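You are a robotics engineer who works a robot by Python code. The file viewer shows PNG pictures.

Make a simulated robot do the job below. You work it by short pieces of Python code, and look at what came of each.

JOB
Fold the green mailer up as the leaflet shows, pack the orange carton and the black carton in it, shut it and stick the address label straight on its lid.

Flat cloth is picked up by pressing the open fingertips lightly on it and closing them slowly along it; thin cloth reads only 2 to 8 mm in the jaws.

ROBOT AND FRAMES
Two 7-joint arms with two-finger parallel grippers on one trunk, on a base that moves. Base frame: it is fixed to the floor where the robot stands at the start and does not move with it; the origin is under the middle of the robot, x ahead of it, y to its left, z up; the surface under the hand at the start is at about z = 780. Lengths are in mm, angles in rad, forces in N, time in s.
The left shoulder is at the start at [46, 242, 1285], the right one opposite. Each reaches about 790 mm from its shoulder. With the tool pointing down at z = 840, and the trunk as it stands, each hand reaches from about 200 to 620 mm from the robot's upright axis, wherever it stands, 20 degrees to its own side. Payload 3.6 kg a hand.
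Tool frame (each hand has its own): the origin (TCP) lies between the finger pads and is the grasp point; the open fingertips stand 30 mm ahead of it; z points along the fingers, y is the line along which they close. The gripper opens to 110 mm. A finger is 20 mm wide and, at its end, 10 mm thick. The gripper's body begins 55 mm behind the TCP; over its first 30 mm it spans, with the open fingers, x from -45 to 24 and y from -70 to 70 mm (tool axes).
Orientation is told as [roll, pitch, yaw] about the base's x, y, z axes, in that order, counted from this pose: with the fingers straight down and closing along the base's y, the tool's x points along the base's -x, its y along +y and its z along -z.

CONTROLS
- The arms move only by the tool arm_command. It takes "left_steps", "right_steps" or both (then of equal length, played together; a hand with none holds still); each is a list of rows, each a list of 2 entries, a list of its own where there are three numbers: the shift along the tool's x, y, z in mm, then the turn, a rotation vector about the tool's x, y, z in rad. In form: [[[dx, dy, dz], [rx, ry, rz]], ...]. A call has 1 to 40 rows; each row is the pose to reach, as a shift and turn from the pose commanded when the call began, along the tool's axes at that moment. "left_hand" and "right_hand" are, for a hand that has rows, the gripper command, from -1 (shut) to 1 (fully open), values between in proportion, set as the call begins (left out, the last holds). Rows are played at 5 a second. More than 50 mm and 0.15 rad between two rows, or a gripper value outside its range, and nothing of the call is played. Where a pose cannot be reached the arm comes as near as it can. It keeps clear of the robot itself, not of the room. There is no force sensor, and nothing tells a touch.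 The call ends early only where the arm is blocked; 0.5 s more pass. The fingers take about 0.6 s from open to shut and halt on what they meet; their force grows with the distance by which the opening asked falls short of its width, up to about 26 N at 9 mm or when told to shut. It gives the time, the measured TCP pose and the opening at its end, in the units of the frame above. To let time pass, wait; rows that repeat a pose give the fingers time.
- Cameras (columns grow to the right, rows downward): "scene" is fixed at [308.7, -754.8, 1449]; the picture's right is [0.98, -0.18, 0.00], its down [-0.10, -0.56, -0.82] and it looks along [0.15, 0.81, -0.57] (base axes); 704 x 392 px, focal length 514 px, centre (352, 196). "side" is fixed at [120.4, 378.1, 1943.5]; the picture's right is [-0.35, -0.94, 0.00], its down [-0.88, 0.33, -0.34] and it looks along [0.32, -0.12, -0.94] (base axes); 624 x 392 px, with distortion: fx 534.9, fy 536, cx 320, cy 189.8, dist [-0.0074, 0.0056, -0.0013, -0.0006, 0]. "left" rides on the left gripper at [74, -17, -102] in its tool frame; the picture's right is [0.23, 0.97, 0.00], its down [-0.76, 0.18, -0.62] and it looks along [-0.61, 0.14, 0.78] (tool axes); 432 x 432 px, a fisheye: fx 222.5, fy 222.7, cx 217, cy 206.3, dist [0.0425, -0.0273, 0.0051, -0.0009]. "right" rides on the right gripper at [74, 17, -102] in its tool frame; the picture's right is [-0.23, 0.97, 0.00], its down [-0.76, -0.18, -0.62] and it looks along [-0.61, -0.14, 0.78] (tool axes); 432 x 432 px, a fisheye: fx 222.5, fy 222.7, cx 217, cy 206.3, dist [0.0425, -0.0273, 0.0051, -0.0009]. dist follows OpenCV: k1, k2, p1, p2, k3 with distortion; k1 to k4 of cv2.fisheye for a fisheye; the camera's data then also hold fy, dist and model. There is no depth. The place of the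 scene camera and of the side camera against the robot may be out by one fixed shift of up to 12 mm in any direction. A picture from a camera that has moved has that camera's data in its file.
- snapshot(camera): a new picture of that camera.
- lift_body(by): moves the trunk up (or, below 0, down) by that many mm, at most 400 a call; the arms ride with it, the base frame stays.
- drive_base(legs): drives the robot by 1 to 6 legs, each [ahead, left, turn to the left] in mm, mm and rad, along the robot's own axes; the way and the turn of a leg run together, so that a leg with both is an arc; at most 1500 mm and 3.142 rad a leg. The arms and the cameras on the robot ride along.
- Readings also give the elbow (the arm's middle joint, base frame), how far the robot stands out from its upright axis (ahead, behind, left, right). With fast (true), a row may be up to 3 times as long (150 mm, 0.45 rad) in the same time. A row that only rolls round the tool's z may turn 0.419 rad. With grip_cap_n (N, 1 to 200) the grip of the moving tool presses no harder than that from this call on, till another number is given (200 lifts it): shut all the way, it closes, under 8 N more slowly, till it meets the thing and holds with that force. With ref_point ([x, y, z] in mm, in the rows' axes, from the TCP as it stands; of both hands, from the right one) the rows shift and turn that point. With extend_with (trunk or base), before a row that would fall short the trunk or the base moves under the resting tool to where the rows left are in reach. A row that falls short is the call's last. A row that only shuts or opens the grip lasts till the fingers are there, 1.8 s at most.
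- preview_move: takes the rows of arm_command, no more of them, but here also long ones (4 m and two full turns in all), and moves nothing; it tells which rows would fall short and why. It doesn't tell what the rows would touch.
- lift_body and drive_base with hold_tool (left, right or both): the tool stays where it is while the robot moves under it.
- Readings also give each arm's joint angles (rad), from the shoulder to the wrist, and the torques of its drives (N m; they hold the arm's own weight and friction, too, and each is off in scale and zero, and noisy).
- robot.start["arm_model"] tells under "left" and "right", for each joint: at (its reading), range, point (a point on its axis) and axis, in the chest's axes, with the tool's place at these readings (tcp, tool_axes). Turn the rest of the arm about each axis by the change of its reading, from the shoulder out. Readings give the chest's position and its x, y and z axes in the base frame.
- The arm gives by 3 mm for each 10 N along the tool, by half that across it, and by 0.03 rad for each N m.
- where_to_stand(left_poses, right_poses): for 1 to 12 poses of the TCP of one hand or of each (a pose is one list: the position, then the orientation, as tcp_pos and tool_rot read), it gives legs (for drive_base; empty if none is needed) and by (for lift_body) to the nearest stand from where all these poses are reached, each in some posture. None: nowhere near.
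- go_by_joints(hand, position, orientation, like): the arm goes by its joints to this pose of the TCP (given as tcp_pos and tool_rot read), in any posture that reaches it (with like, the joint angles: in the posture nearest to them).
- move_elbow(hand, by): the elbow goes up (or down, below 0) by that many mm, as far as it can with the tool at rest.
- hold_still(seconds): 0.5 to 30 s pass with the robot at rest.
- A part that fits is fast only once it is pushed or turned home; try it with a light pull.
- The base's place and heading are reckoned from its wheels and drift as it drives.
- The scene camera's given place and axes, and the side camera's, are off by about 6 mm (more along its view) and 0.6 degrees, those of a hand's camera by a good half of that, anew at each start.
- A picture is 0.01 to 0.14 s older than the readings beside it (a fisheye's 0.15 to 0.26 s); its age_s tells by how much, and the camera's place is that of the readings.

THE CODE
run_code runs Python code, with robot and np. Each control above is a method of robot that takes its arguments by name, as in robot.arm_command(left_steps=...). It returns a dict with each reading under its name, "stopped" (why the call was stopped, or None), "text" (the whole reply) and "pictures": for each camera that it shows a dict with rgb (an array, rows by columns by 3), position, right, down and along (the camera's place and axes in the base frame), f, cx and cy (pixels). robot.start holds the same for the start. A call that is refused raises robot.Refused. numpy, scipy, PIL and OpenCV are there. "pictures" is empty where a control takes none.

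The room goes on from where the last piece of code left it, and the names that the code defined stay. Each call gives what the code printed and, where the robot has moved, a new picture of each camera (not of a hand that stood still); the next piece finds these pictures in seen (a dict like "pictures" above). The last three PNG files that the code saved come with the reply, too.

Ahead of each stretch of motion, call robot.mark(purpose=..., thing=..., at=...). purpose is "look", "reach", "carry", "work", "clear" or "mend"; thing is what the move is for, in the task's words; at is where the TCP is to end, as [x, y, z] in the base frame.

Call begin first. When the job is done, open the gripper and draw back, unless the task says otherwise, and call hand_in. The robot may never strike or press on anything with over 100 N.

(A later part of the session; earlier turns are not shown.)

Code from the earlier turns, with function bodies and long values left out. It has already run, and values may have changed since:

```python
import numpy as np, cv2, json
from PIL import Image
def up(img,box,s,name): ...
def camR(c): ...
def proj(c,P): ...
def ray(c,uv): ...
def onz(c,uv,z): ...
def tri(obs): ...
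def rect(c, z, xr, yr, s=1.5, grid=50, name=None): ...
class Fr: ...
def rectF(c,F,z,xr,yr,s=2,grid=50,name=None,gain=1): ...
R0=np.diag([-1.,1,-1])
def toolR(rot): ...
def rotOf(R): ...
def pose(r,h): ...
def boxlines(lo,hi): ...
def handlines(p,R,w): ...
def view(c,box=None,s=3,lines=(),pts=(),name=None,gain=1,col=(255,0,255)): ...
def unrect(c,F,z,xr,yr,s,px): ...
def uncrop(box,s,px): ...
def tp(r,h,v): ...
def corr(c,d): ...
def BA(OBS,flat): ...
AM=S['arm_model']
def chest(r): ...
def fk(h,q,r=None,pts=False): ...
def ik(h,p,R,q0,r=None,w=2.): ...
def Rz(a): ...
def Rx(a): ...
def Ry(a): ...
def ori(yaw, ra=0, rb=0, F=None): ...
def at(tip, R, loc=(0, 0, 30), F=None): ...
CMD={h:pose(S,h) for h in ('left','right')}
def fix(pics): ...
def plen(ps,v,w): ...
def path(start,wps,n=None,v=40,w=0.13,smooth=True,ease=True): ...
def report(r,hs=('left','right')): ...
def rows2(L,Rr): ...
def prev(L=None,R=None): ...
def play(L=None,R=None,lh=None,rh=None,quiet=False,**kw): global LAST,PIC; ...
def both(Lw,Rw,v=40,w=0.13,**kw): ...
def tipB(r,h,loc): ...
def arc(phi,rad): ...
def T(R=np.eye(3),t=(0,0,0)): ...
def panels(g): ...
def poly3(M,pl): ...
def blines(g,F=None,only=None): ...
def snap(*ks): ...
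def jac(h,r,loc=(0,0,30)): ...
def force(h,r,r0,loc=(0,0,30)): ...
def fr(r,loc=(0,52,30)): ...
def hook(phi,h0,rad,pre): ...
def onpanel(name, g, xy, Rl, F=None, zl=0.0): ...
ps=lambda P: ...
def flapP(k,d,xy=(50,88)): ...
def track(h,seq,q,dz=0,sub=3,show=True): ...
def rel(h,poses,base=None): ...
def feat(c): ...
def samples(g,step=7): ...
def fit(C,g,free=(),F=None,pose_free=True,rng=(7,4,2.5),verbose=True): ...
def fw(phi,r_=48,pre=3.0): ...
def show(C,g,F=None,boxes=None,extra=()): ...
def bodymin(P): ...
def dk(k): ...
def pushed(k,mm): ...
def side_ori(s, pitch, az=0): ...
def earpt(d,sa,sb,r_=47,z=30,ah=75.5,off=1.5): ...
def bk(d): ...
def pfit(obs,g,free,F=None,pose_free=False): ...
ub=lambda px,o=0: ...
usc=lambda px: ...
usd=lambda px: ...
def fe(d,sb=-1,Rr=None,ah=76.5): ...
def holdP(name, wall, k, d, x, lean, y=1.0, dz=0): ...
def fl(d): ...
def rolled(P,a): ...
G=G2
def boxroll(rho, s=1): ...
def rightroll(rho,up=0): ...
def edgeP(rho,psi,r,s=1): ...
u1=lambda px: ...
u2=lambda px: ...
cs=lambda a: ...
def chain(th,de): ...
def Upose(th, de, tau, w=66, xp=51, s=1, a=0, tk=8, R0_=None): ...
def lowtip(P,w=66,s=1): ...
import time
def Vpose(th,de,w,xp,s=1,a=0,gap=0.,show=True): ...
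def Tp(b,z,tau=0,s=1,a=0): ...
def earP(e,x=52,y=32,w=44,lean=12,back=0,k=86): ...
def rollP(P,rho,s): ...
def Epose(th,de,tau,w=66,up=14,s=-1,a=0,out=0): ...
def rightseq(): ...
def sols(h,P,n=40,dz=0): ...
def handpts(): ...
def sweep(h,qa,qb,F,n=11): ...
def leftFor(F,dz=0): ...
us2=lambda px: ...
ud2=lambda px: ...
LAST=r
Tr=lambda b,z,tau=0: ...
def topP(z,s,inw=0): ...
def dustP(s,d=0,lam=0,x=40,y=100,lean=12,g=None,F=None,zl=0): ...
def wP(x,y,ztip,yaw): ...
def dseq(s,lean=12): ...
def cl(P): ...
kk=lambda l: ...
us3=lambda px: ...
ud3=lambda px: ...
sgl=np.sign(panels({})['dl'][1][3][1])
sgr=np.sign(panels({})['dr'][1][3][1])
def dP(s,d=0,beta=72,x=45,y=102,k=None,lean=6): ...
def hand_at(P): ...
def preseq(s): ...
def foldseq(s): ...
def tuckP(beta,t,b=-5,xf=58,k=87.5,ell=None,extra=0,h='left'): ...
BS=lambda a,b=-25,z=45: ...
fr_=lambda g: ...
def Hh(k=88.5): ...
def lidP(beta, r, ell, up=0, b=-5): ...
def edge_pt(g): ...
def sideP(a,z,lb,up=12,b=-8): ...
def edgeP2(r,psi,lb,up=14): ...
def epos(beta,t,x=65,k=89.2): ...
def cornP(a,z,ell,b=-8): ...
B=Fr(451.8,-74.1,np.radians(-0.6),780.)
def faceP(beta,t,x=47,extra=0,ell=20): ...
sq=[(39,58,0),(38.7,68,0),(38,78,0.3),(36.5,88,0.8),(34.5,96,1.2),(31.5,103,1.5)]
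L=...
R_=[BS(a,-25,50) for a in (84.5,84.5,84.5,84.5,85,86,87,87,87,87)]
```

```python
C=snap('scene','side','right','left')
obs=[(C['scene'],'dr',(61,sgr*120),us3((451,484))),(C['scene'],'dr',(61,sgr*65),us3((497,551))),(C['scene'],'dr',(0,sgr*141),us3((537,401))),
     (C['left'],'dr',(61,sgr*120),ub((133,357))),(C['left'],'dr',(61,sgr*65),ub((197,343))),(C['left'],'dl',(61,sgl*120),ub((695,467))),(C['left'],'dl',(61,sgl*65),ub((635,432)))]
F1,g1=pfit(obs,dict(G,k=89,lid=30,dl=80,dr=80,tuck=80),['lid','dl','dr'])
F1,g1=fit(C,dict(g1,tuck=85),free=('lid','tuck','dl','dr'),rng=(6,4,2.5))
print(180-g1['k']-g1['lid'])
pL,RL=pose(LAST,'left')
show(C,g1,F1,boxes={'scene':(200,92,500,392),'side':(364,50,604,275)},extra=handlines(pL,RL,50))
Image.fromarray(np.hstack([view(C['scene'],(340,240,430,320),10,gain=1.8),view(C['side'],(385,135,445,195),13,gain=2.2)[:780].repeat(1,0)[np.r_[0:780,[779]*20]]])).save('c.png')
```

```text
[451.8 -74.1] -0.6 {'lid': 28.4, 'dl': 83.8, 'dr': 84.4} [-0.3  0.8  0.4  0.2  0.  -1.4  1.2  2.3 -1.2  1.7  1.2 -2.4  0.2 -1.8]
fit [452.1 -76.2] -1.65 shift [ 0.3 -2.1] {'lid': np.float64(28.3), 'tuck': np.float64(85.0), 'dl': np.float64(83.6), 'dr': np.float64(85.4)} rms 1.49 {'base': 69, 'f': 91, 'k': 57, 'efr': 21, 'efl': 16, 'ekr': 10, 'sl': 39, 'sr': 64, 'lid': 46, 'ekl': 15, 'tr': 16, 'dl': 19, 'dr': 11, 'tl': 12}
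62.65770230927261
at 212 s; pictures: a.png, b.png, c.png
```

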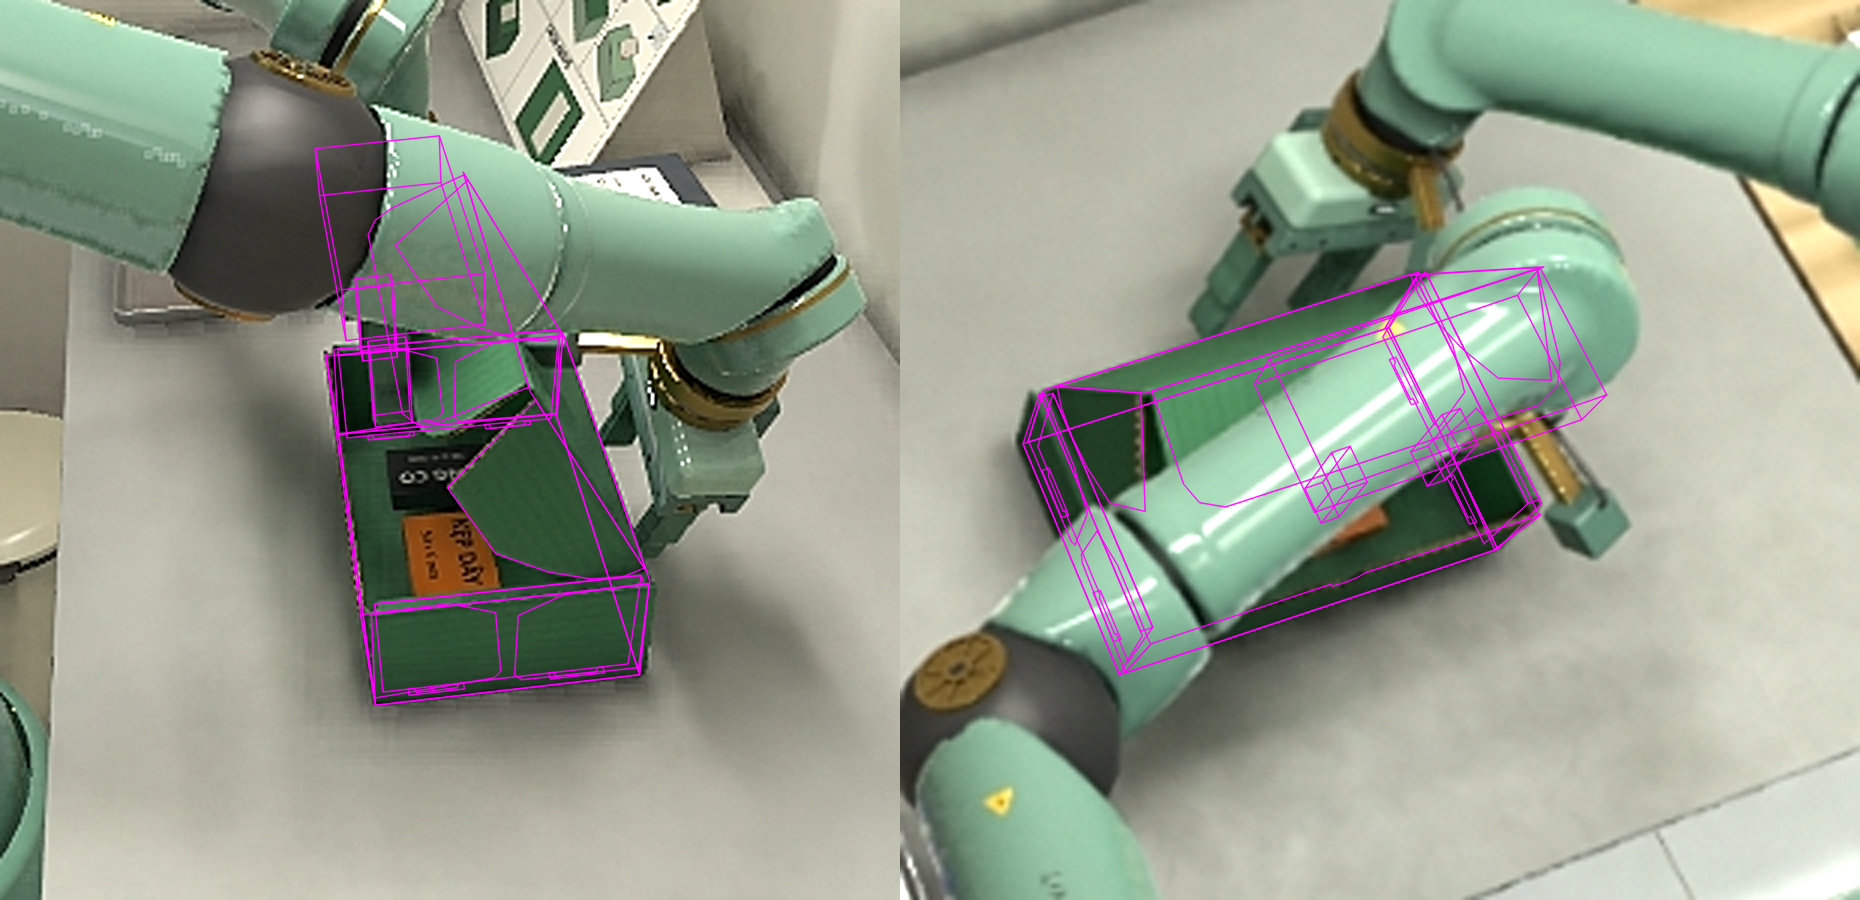

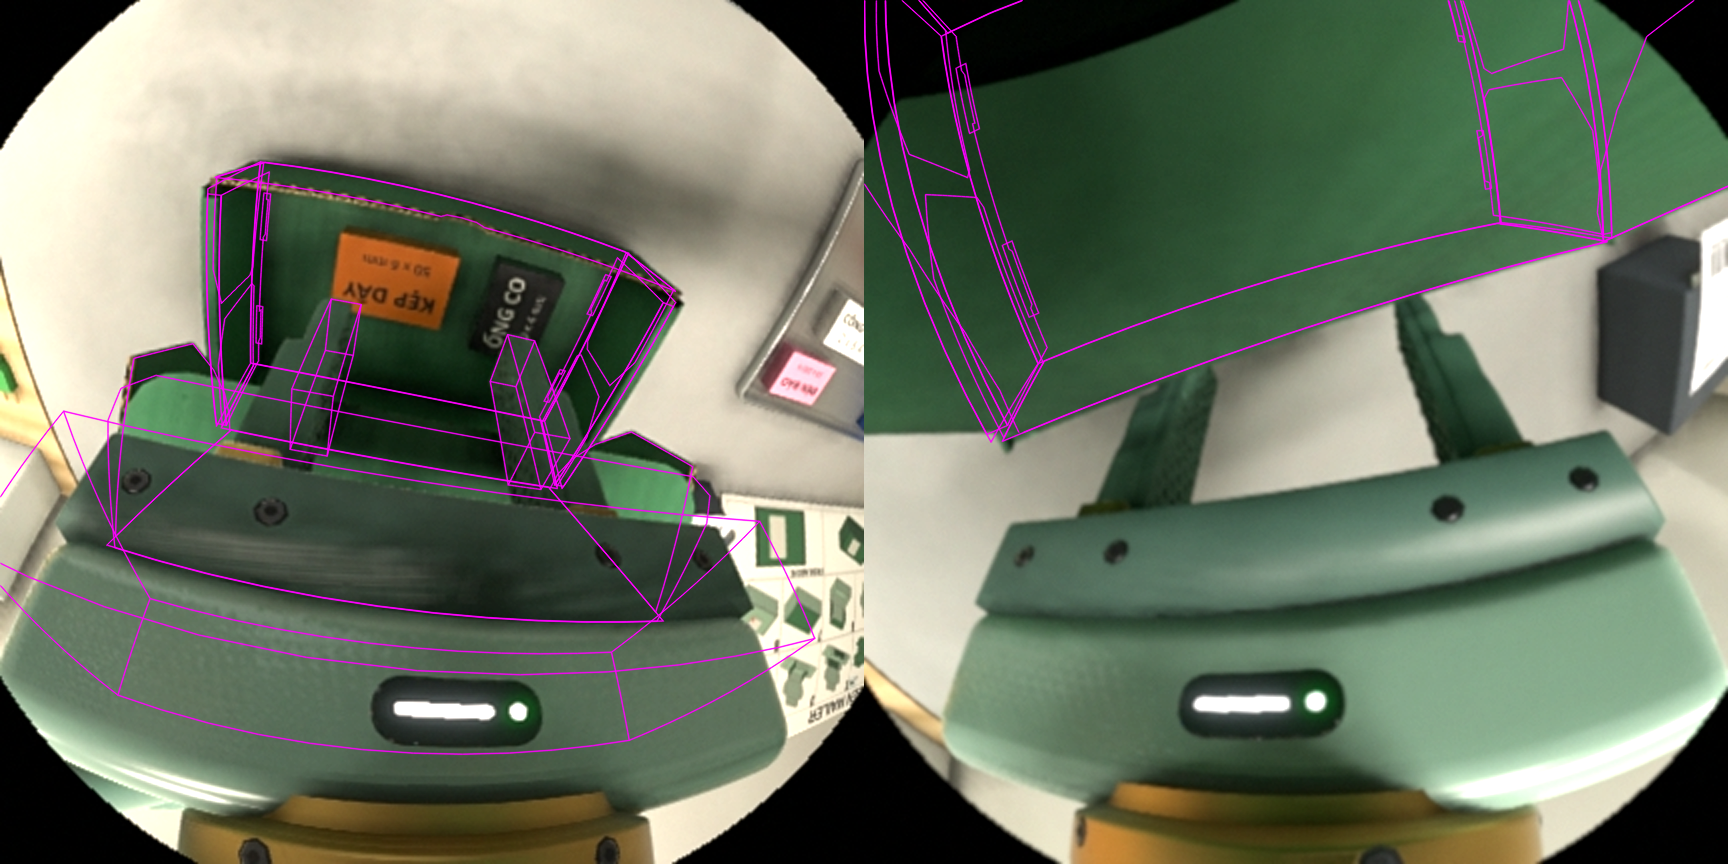

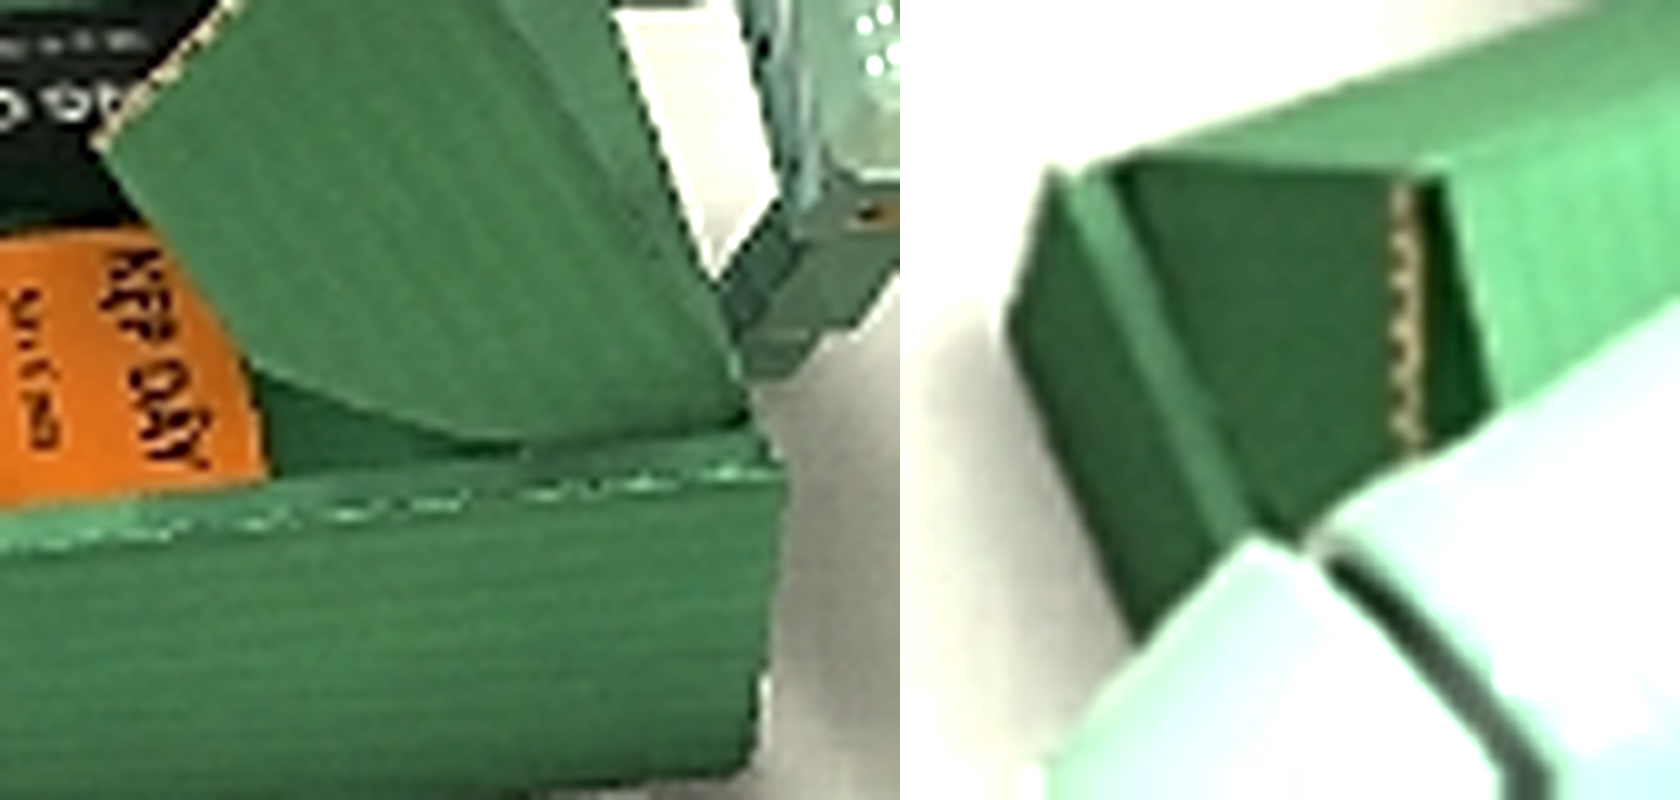

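```python
import time
C=snap('scene','side','left','right')
g=dict(G); g.update(lid=28.3,tuck=85,dl=84,dr=84,k=89)
show(C,g,B,boxes={'scene':(200,72,500,392),'side':(364,50,604,290)})
report(LAST)
```

```text
left tcp [398.  -82.4 947.3] tipB [-52.9  -9.  137.3] errB [-0.7 -0.9 -2.3] rerr [-0.003  0.008 -0.002] w 50.4 q [ 1.   -0.08 -1.27  1.4   1.59 -2.15  2.05]
right tcp [ 543.5 -113.8  858.9] tipB [ 87.6 -27.5  51.4] errB [ 0.8 -2.5  1.4] rerr [-0.001  0.007 -0.002] w 63.5 q [ 1.27  0.21 -1.82  0.66  2.42 -1.27  0.62]
t 211.3 stopped None chest [27.4, 0.0, 1287.0]
at 212 s; pictures: a.png, b.png
```

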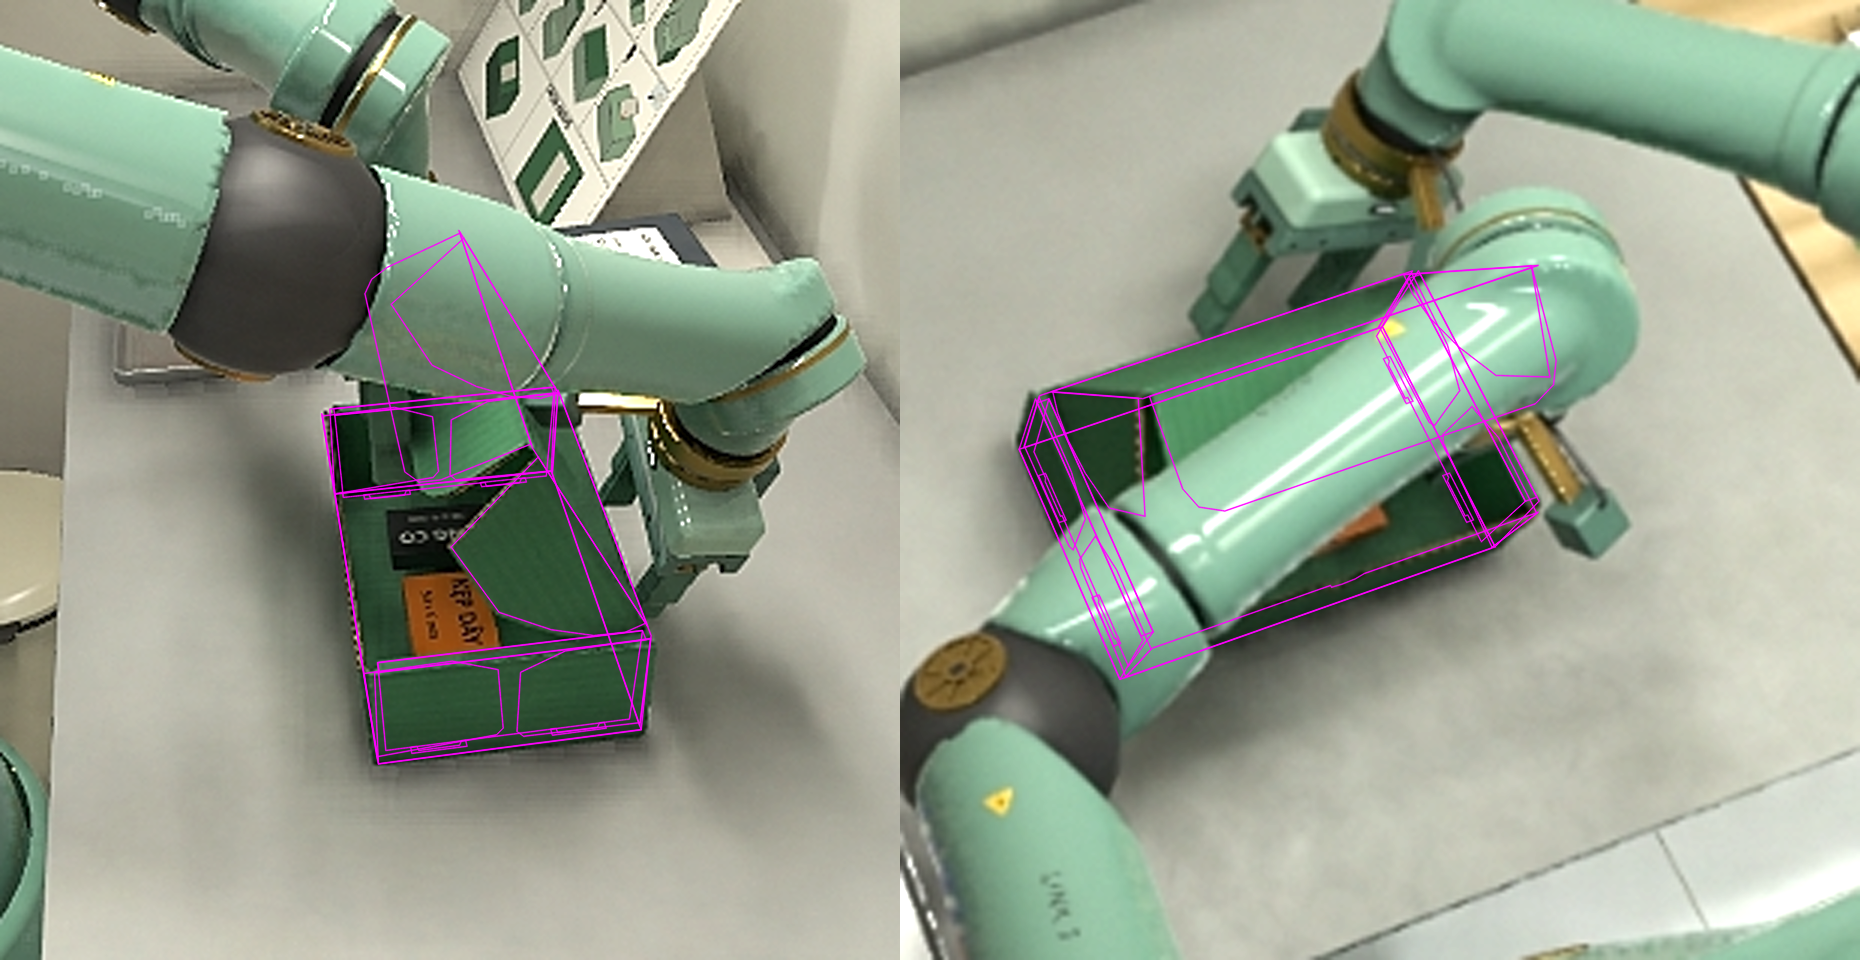

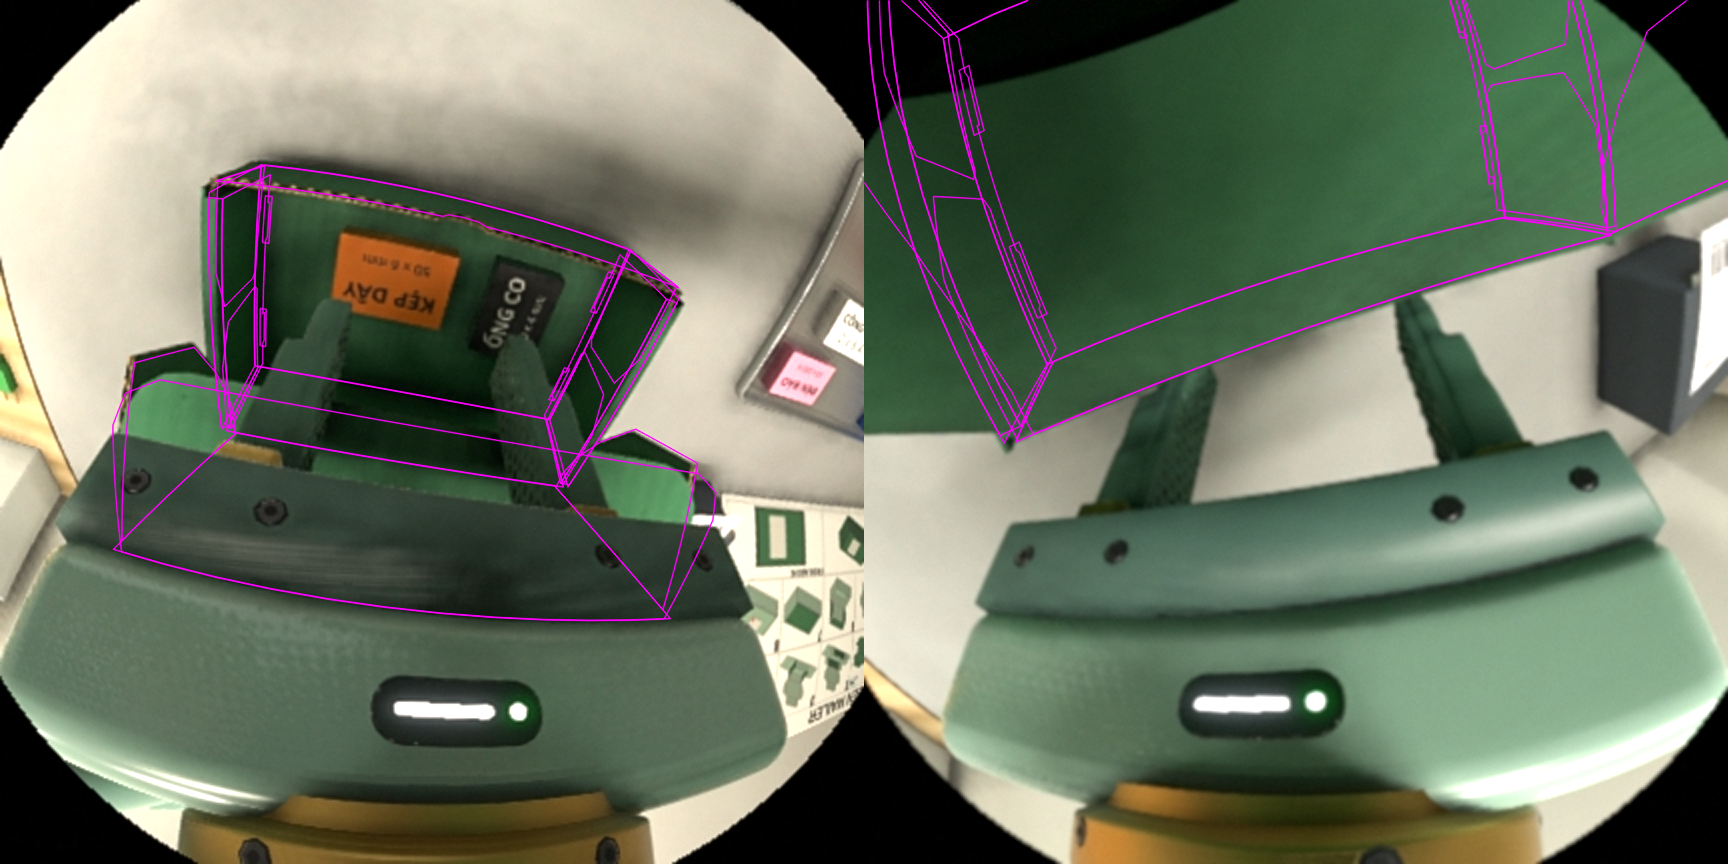

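```python
print(np.array(AM['left']['range'])); print(np.array(AM['right']['range']))
def VP(a,z,ell,w,yaw=90,b=0,fin='front'):
    s=np.sign(yaw)*(1 if fin=='front' else -1)
    return at([a,b,z],ori(yaw,0,-ell),(0,s*w/2,30))
q0=np.array(LAST['left_joint angles'])
for yaw in (90,-90):
    print('yaw',yaw)
    seq=[CMD['left'],cornP(-105,118,8),at([-120,-5,190],ori(yaw*.3,0,-15)),at([-90,0,205],ori(yaw*.65,0,-20)),VP(-71,190,25,58,yaw),VP(-70,140,25,58,yaw),VP(-62,96,25,58,yaw),VP(-64,78,25,58,yaw),VP(-80,79,-5,58,yaw)]
    o=track('left',seq,q0)
    q=o[-1][0]
    Rl=lambda pitch:Ry(-(90-pitch))@Rz(yaw)@R0
    seq=[seq[-1],(np.array([420,50,980.]),Rl(55)),(np.array([480,185,880.]),Rl(20)),(np.array([530,185,862.]),Rl(20)),(np.array([480,185,920.]),Rl(20)),(np.array([380,-95,900.]),Rl(20))]
    track('left',seq,q)
```

```text
[[-1.152  2.967]
 [-0.401  2.566]
 [-2.566  2.566]
 [ 0.035  2.513]
 [-2.862  2.862]
 [-2.862  2.862]
 [-3.002  3.002]]
[[-1.152  2.967]
 [-0.401  2.566]
 [-2.566  2.566]
 [ 0.035  2.513]
 [-2.862  2.862]
 [-2.862  2.862]
 [-3.002  3.002]]
yaw 90
    [ 1.   -0.07 -1.28  1.41  1.59 -2.16  2.06] 0.0 elb [ 299.  191. 1107.] wr [ 392.  -82. 1140.]
    [ 0.91 -0.02 -1.42  1.66  1.47 -2.19  2.29] 0.0 elb [ 280.  205. 1079.] wr [ 306.  -81. 1114.]
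    [ 1.58 -0.07 -1.85  1.86  1.71 -1.71  2.99] 0.3 elb [ 354.  191. 1257.] wr [ 275.  -77. 1183.]
    [ 2.28 -0.39 -2.37  1.8   2.08 -0.69  2.99] 28.1 elb [ 284.  104. 1435.] wr [ 318.  -69. 1205.]
    [ 2.3  -0.39 -2.54  1.7   2.41 -0.45  2.99] 58.9 elb [ 284.  107. 1439.] wr [ 375.  -41. 1208.]
    [ 2.11 -0.39 -2.56  1.56  2.35 -0.52  2.99] 69.0 elb [ 310.  108. 1389.] wr [ 389.  -52. 1161.]
    [ 1.89 -0.39 -2.56  1.37  2.27 -0.64  2.99] 74.3 elb [ 326.  108. 1331.] wr [ 404.  -67. 1114.]
    [ 1.81 -0.39 -2.56  1.3   2.23 -0.67  2.99] 77.0 elb [ 329.  109. 1308.] wr [ 407.  -69. 1093.]
    [ 1.7  -0.36 -2.52  1.18  2.5  -0.9   2.97] 0.0 elb [ 333.  114. 1278.] wr [ 420.  -74. 1076.]
    [ 1.7  -0.36 -2.52  1.18  2.5  -0.9   2.97] 0.0 elb [ 333.  114. 1278.] wr [ 420.  -74. 1076.]
    [ 2.13 -0.02 -2.56  1.76  2.01 -0.57  2.99] 100.5 elb [ 333.  220. 1409.] wr [ 421.   61. 1184.]
    [ 0.06  0.4  -0.61  1.76 -0.56 -0.79  2.99] 0.1 elb [ 66. 346. 990.] wr [301. 185. 945.]
    [ 0.19  0.33 -0.6   1.53 -0.6  -0.68  2.99] 0.0 elb [106. 326. 989.] wr [351. 185. 927.]
    [ 0.06  0.42 -0.59  1.9  -0.4  -0.89  2.88] 0.0 elb [ 67. 354. 993.] wr [301. 185. 985.]
    [-0.2  -0.39 -0.72  1.48 -1.3  -0.86  2.99] 6.5 elb [  -8.  105. 1008.] wr [203. -90. 971.]
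yaw -90
    [ 1.   -0.07 -1.28  1.41  1.59 -2.16  2.06] 0.0 elb [ 299.  191. 1107.] wr [ 392.  -82. 1140.]
    [ 0.91 -0.02 -1.42  1.66  1.47 -2.19  2.29] 0.0 elb [ 280.  205. 1079.] wr [ 306.  -81. 1114.]
    [ 1.09 -0.03 -1.46  1.86  1.69 -2.39  2.14] 0.0 elb [ 312.  204. 1124.] wr [ 275.  -77. 1183.]
    [ 1.09 -0.02 -1.42  1.86  1.64 -2.44  1.55] 0.0 elb [ 314.  208. 1125.] wr [ 287.  -72. 1192.]
    [ 1.09 -0.01 -1.4   1.77  1.44 -2.31  0.81] 0.0 elb [ 314.  211. 1125.] wr [ 314.  -73. 1182.]
    [ 1.01  0.01 -1.46  1.7   1.25 -2.13  0.69] 0.0 elb [ 301.  215. 1103.] wr [ 315.  -73. 1132.]
    [ 0.97  0.01 -1.52  1.59  1.1  -1.95  0.58] 0.0 elb [ 292.  215. 1092.] wr [ 323.  -73. 1088.]
    [ 0.95  0.01 -1.54  1.55  1.05 -1.89  0.56] 0.0 elb [ 288.  214. 1087.] wr [ 321.  -73. 1070.]
    [ 0.98 -0.09 -1.34  1.18  1.56 -1.93  0.24] 0.0 elb [ 293.  185. 1100.] wr [ 420.  -74. 1076.]
    [ 0.98 -0.09 -1.34  1.18  1.56 -1.93  0.24] 0.0 elb [ 293.  185. 1100.] wr [ 420.  -74. 1076.]
    [ 0.99  0.4  -1.43  2.06  1.08 -2.1   0.62] 0.0 elb [ 286.  337. 1106.] wr [ 311.   50. 1136.]
    [ 0.92  0.68 -1.85  1.76 -0.14 -1.47  0.88] 0.0 elb [ 236.  416. 1107.] wr [301. 185. 945.]
    [ 0.97  0.59 -1.86  1.53 -0.16 -1.31  0.89] 0.0 elb [ 257.  391. 1107.] wr [351. 185. 927.]
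    [ 0.97  0.74 -1.82  1.9  -0.06 -1.52  0.81] 0.0 elb [ 238.  431. 1124.] wr [301. 185. 985.]
    [ 0.64 -0.08 -1.71  1.44  0.01 -1.97  0.78] 0.0 elb [ 209.  189. 1023.] wr [201. -95. 965.]
at 212 s; pictures: none, as the robot has not moved
```

```python
def VP(a,z,ell,w=58,b=0,fin='front'):
    return at([a,b,z],ori(-90,0,-ell),(0,(-1 if fin=='front' else 1)*w/2,30))
L1=path(CMD['left'],[cornP(-62,124,3),cornP(-84,113,5),cornP(-99,112,6),cornP(-113,121,7)],v=14,ease=False)
L2=path(L1[-1],[at([-136,-6,165],ori(-16,0,-12)),at([-128,-3,205],ori(-42,0,-17)),at([-85,0,222],ori(-72,0,-22)),VP(-74,206,25)],v=30,w=0.135)
L=L1+L2; print(len(L1),len(L2))
if prev(L):
    robot.mark(purpose='mend',thing='tuck flap of the green mailer',at=L[-1][0].round(0).tolist())
    r=play(L)
    time.sleep(0.25); C=snap('scene','side','left','right')
    g=dict(G); g.update(lid=46,tuck=46,dl=86,dr=86,k=89)
    show(C,g,B,boxes={'scene':(200,72,500,392),'side':(364,50,604,290)})
```

```text
7 14
preview: every row is in reach
left tcp [ 391.3  -73.5 1025.9] tipB [-47.9  -0.1 218.7] errB [-0.1 -0.   0.5] rerr [ 0.002  0.004 -0.007] w 50.5 q [ 1.14 -0.   -1.41  1.79  1.52 -2.33  0.86]
right tcp [ 542.3 -111.7  856.9] tipB [ 86.5 -25.3  49.5] errB [-0.5 -0.4 -0.6] rerr [ 0.003  0.001 -0.002] w 63.5 q [ 1.27  0.22 -1.83  0.68  2.41 -1.25  0.62]
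t 216.1 stopped None chest [26.9, 0.2, 1286.9]
at 216 s; pictures: scene, left, side, a.png, b.png
```

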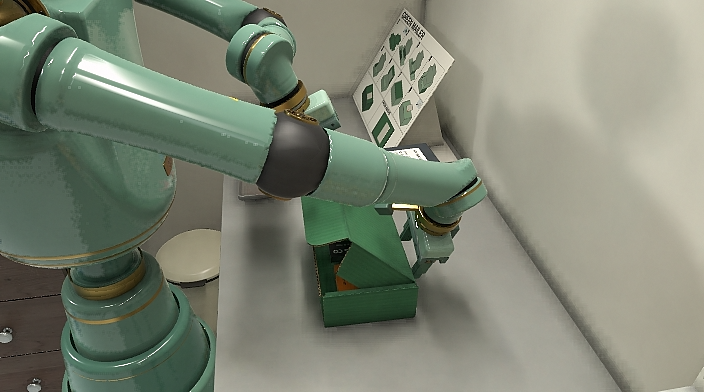

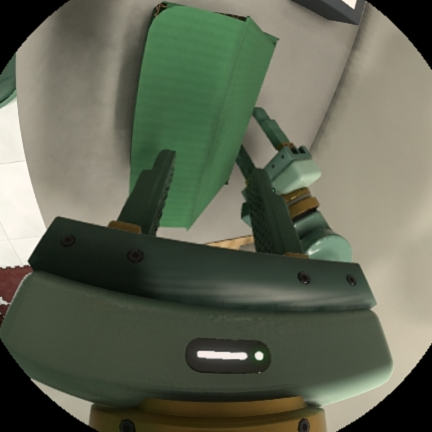

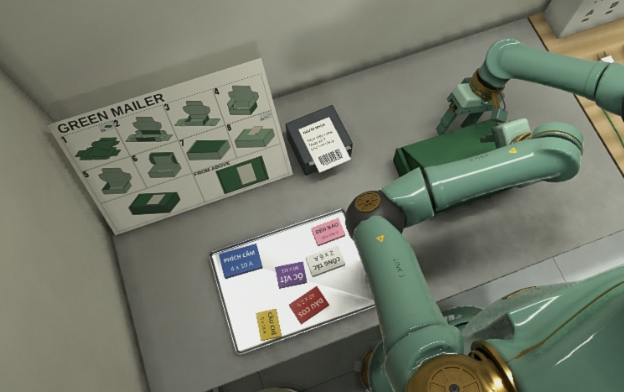

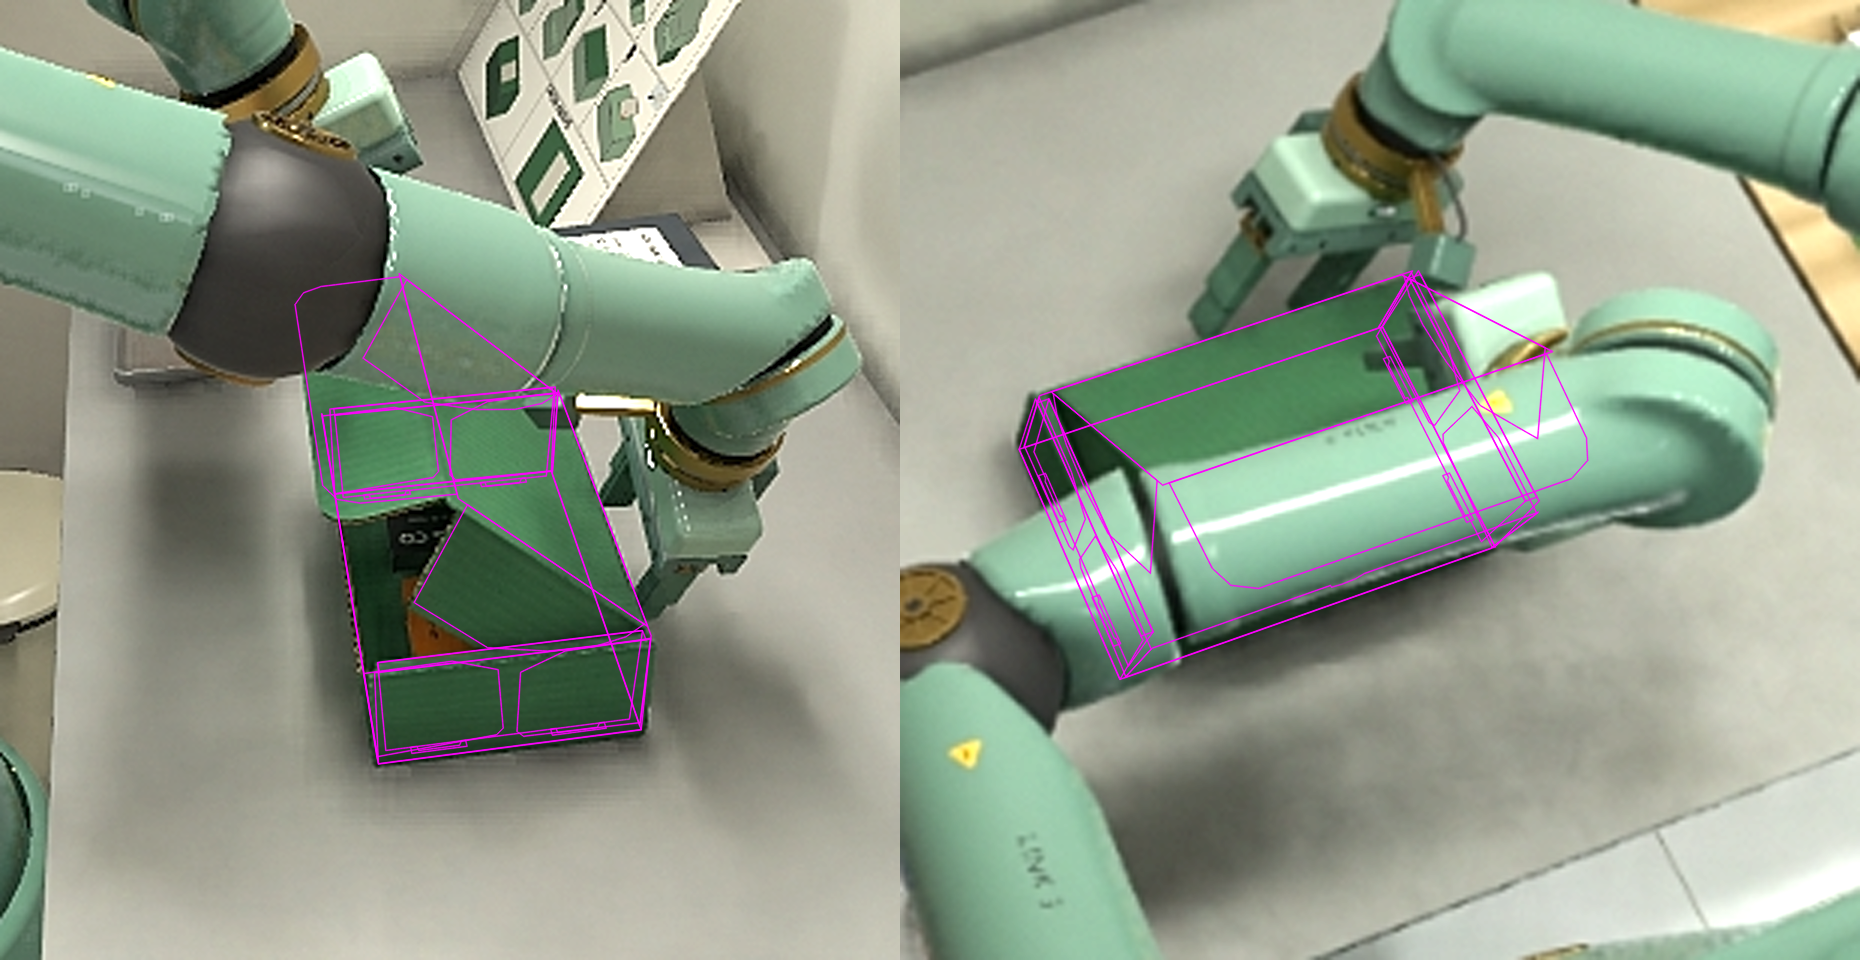

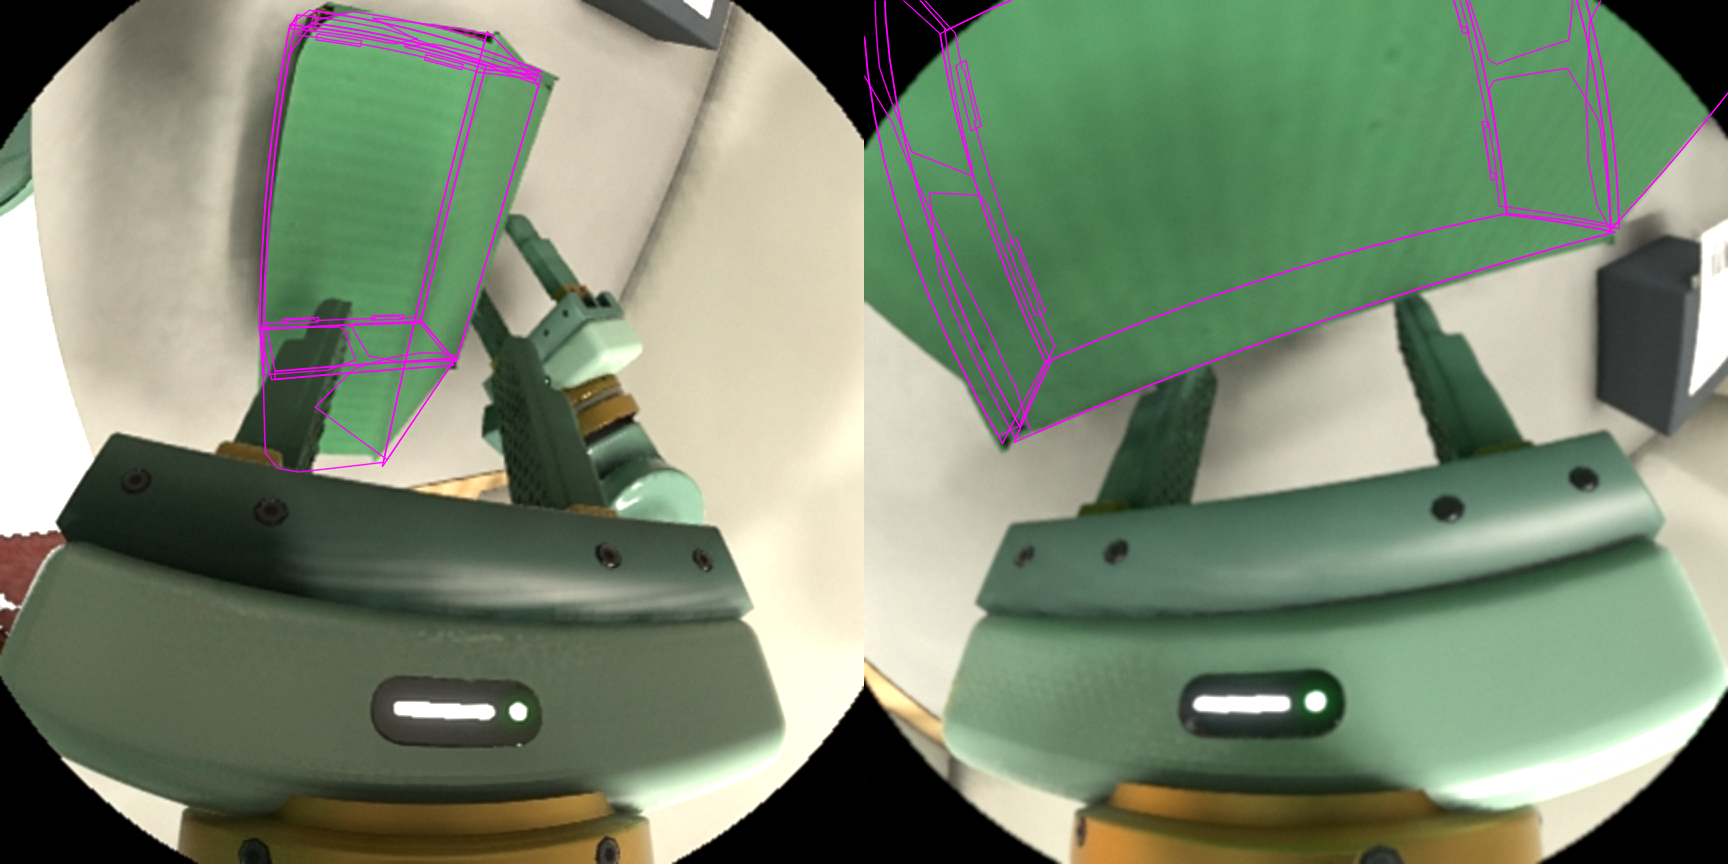

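```python
g=dict(G); g.update(lid=48,tuck=47,dl=86,dr=86,k=89)
F1,g1=fit(C,g,free=('lid','tuck','k'),F=B,rng=(7,4,2.5))
F2,g2=fit({k:C[k] for k in ('left',)},g,free=('lid','tuck'),F=B,rng=(9,4,2.5))
F3,g3=fit({k:C[k] for k in ('scene','side')},g,free=('lid','tuck'),F=B,rng=(5,4,2.5))
show(C,g1,F1,boxes={'scene':(200,72,500,392),'side':(364,50,604,290)})
print(B.l(F1.o),B.l(F2.o),B.l(F3.o))
```

```text
fit [455.2 -73.1] -1.9 shift [3.4 1. ] {'lid': np.float64(45.4), 'tuck': np.float64(57.4), 'k': np.float64(90.9)} rms 1.59 {'base': 54, 'f': 44, 'k': 94, 'efr': 7, 'ekl': 15, 'ekr': 11, 'il': 1, 'sr': 38, 'ir': 1, 'lid': 116, 'tuck': 41, 'sl': 26, 'efl': 2, 'tl': 7, 'tr': 3, 'dl': 26, 'dr': 24}
fit [457.  -73.7] -3.34 shift [5.2 0.5] {'lid': np.float64(48.0), 'tuck': np.float64(53.0)} rms 1.29 {'base': 20, 'f': 30, 'k': 23, 'efr': 8, 'efl': 6, 'sl': 11, 'tl': 4, 'sr': 6, 'lid': 54, 'tuck': 23, 'dl': 19, 'dr': 19}
fit [452.7 -76.8] -1.02 shift [ 0.9 -2.7] {'lid': np.float64(48.1), 'tuck': np.float64(54.5)} rms 1.17 {'base': 38, 'f': 25, 'k': 54, 'efr': 4, 'ekr': 10, 'sr': 33, 'lid': 35, 'tuck': 17, 'ekl': 9, 'sl': 15}
[3.38  1.025 0.   ] [5.196 0.483 0.   ] [ 0.897 -2.729  0.   ]
at 216 s; pictures: a.png, b.png
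```

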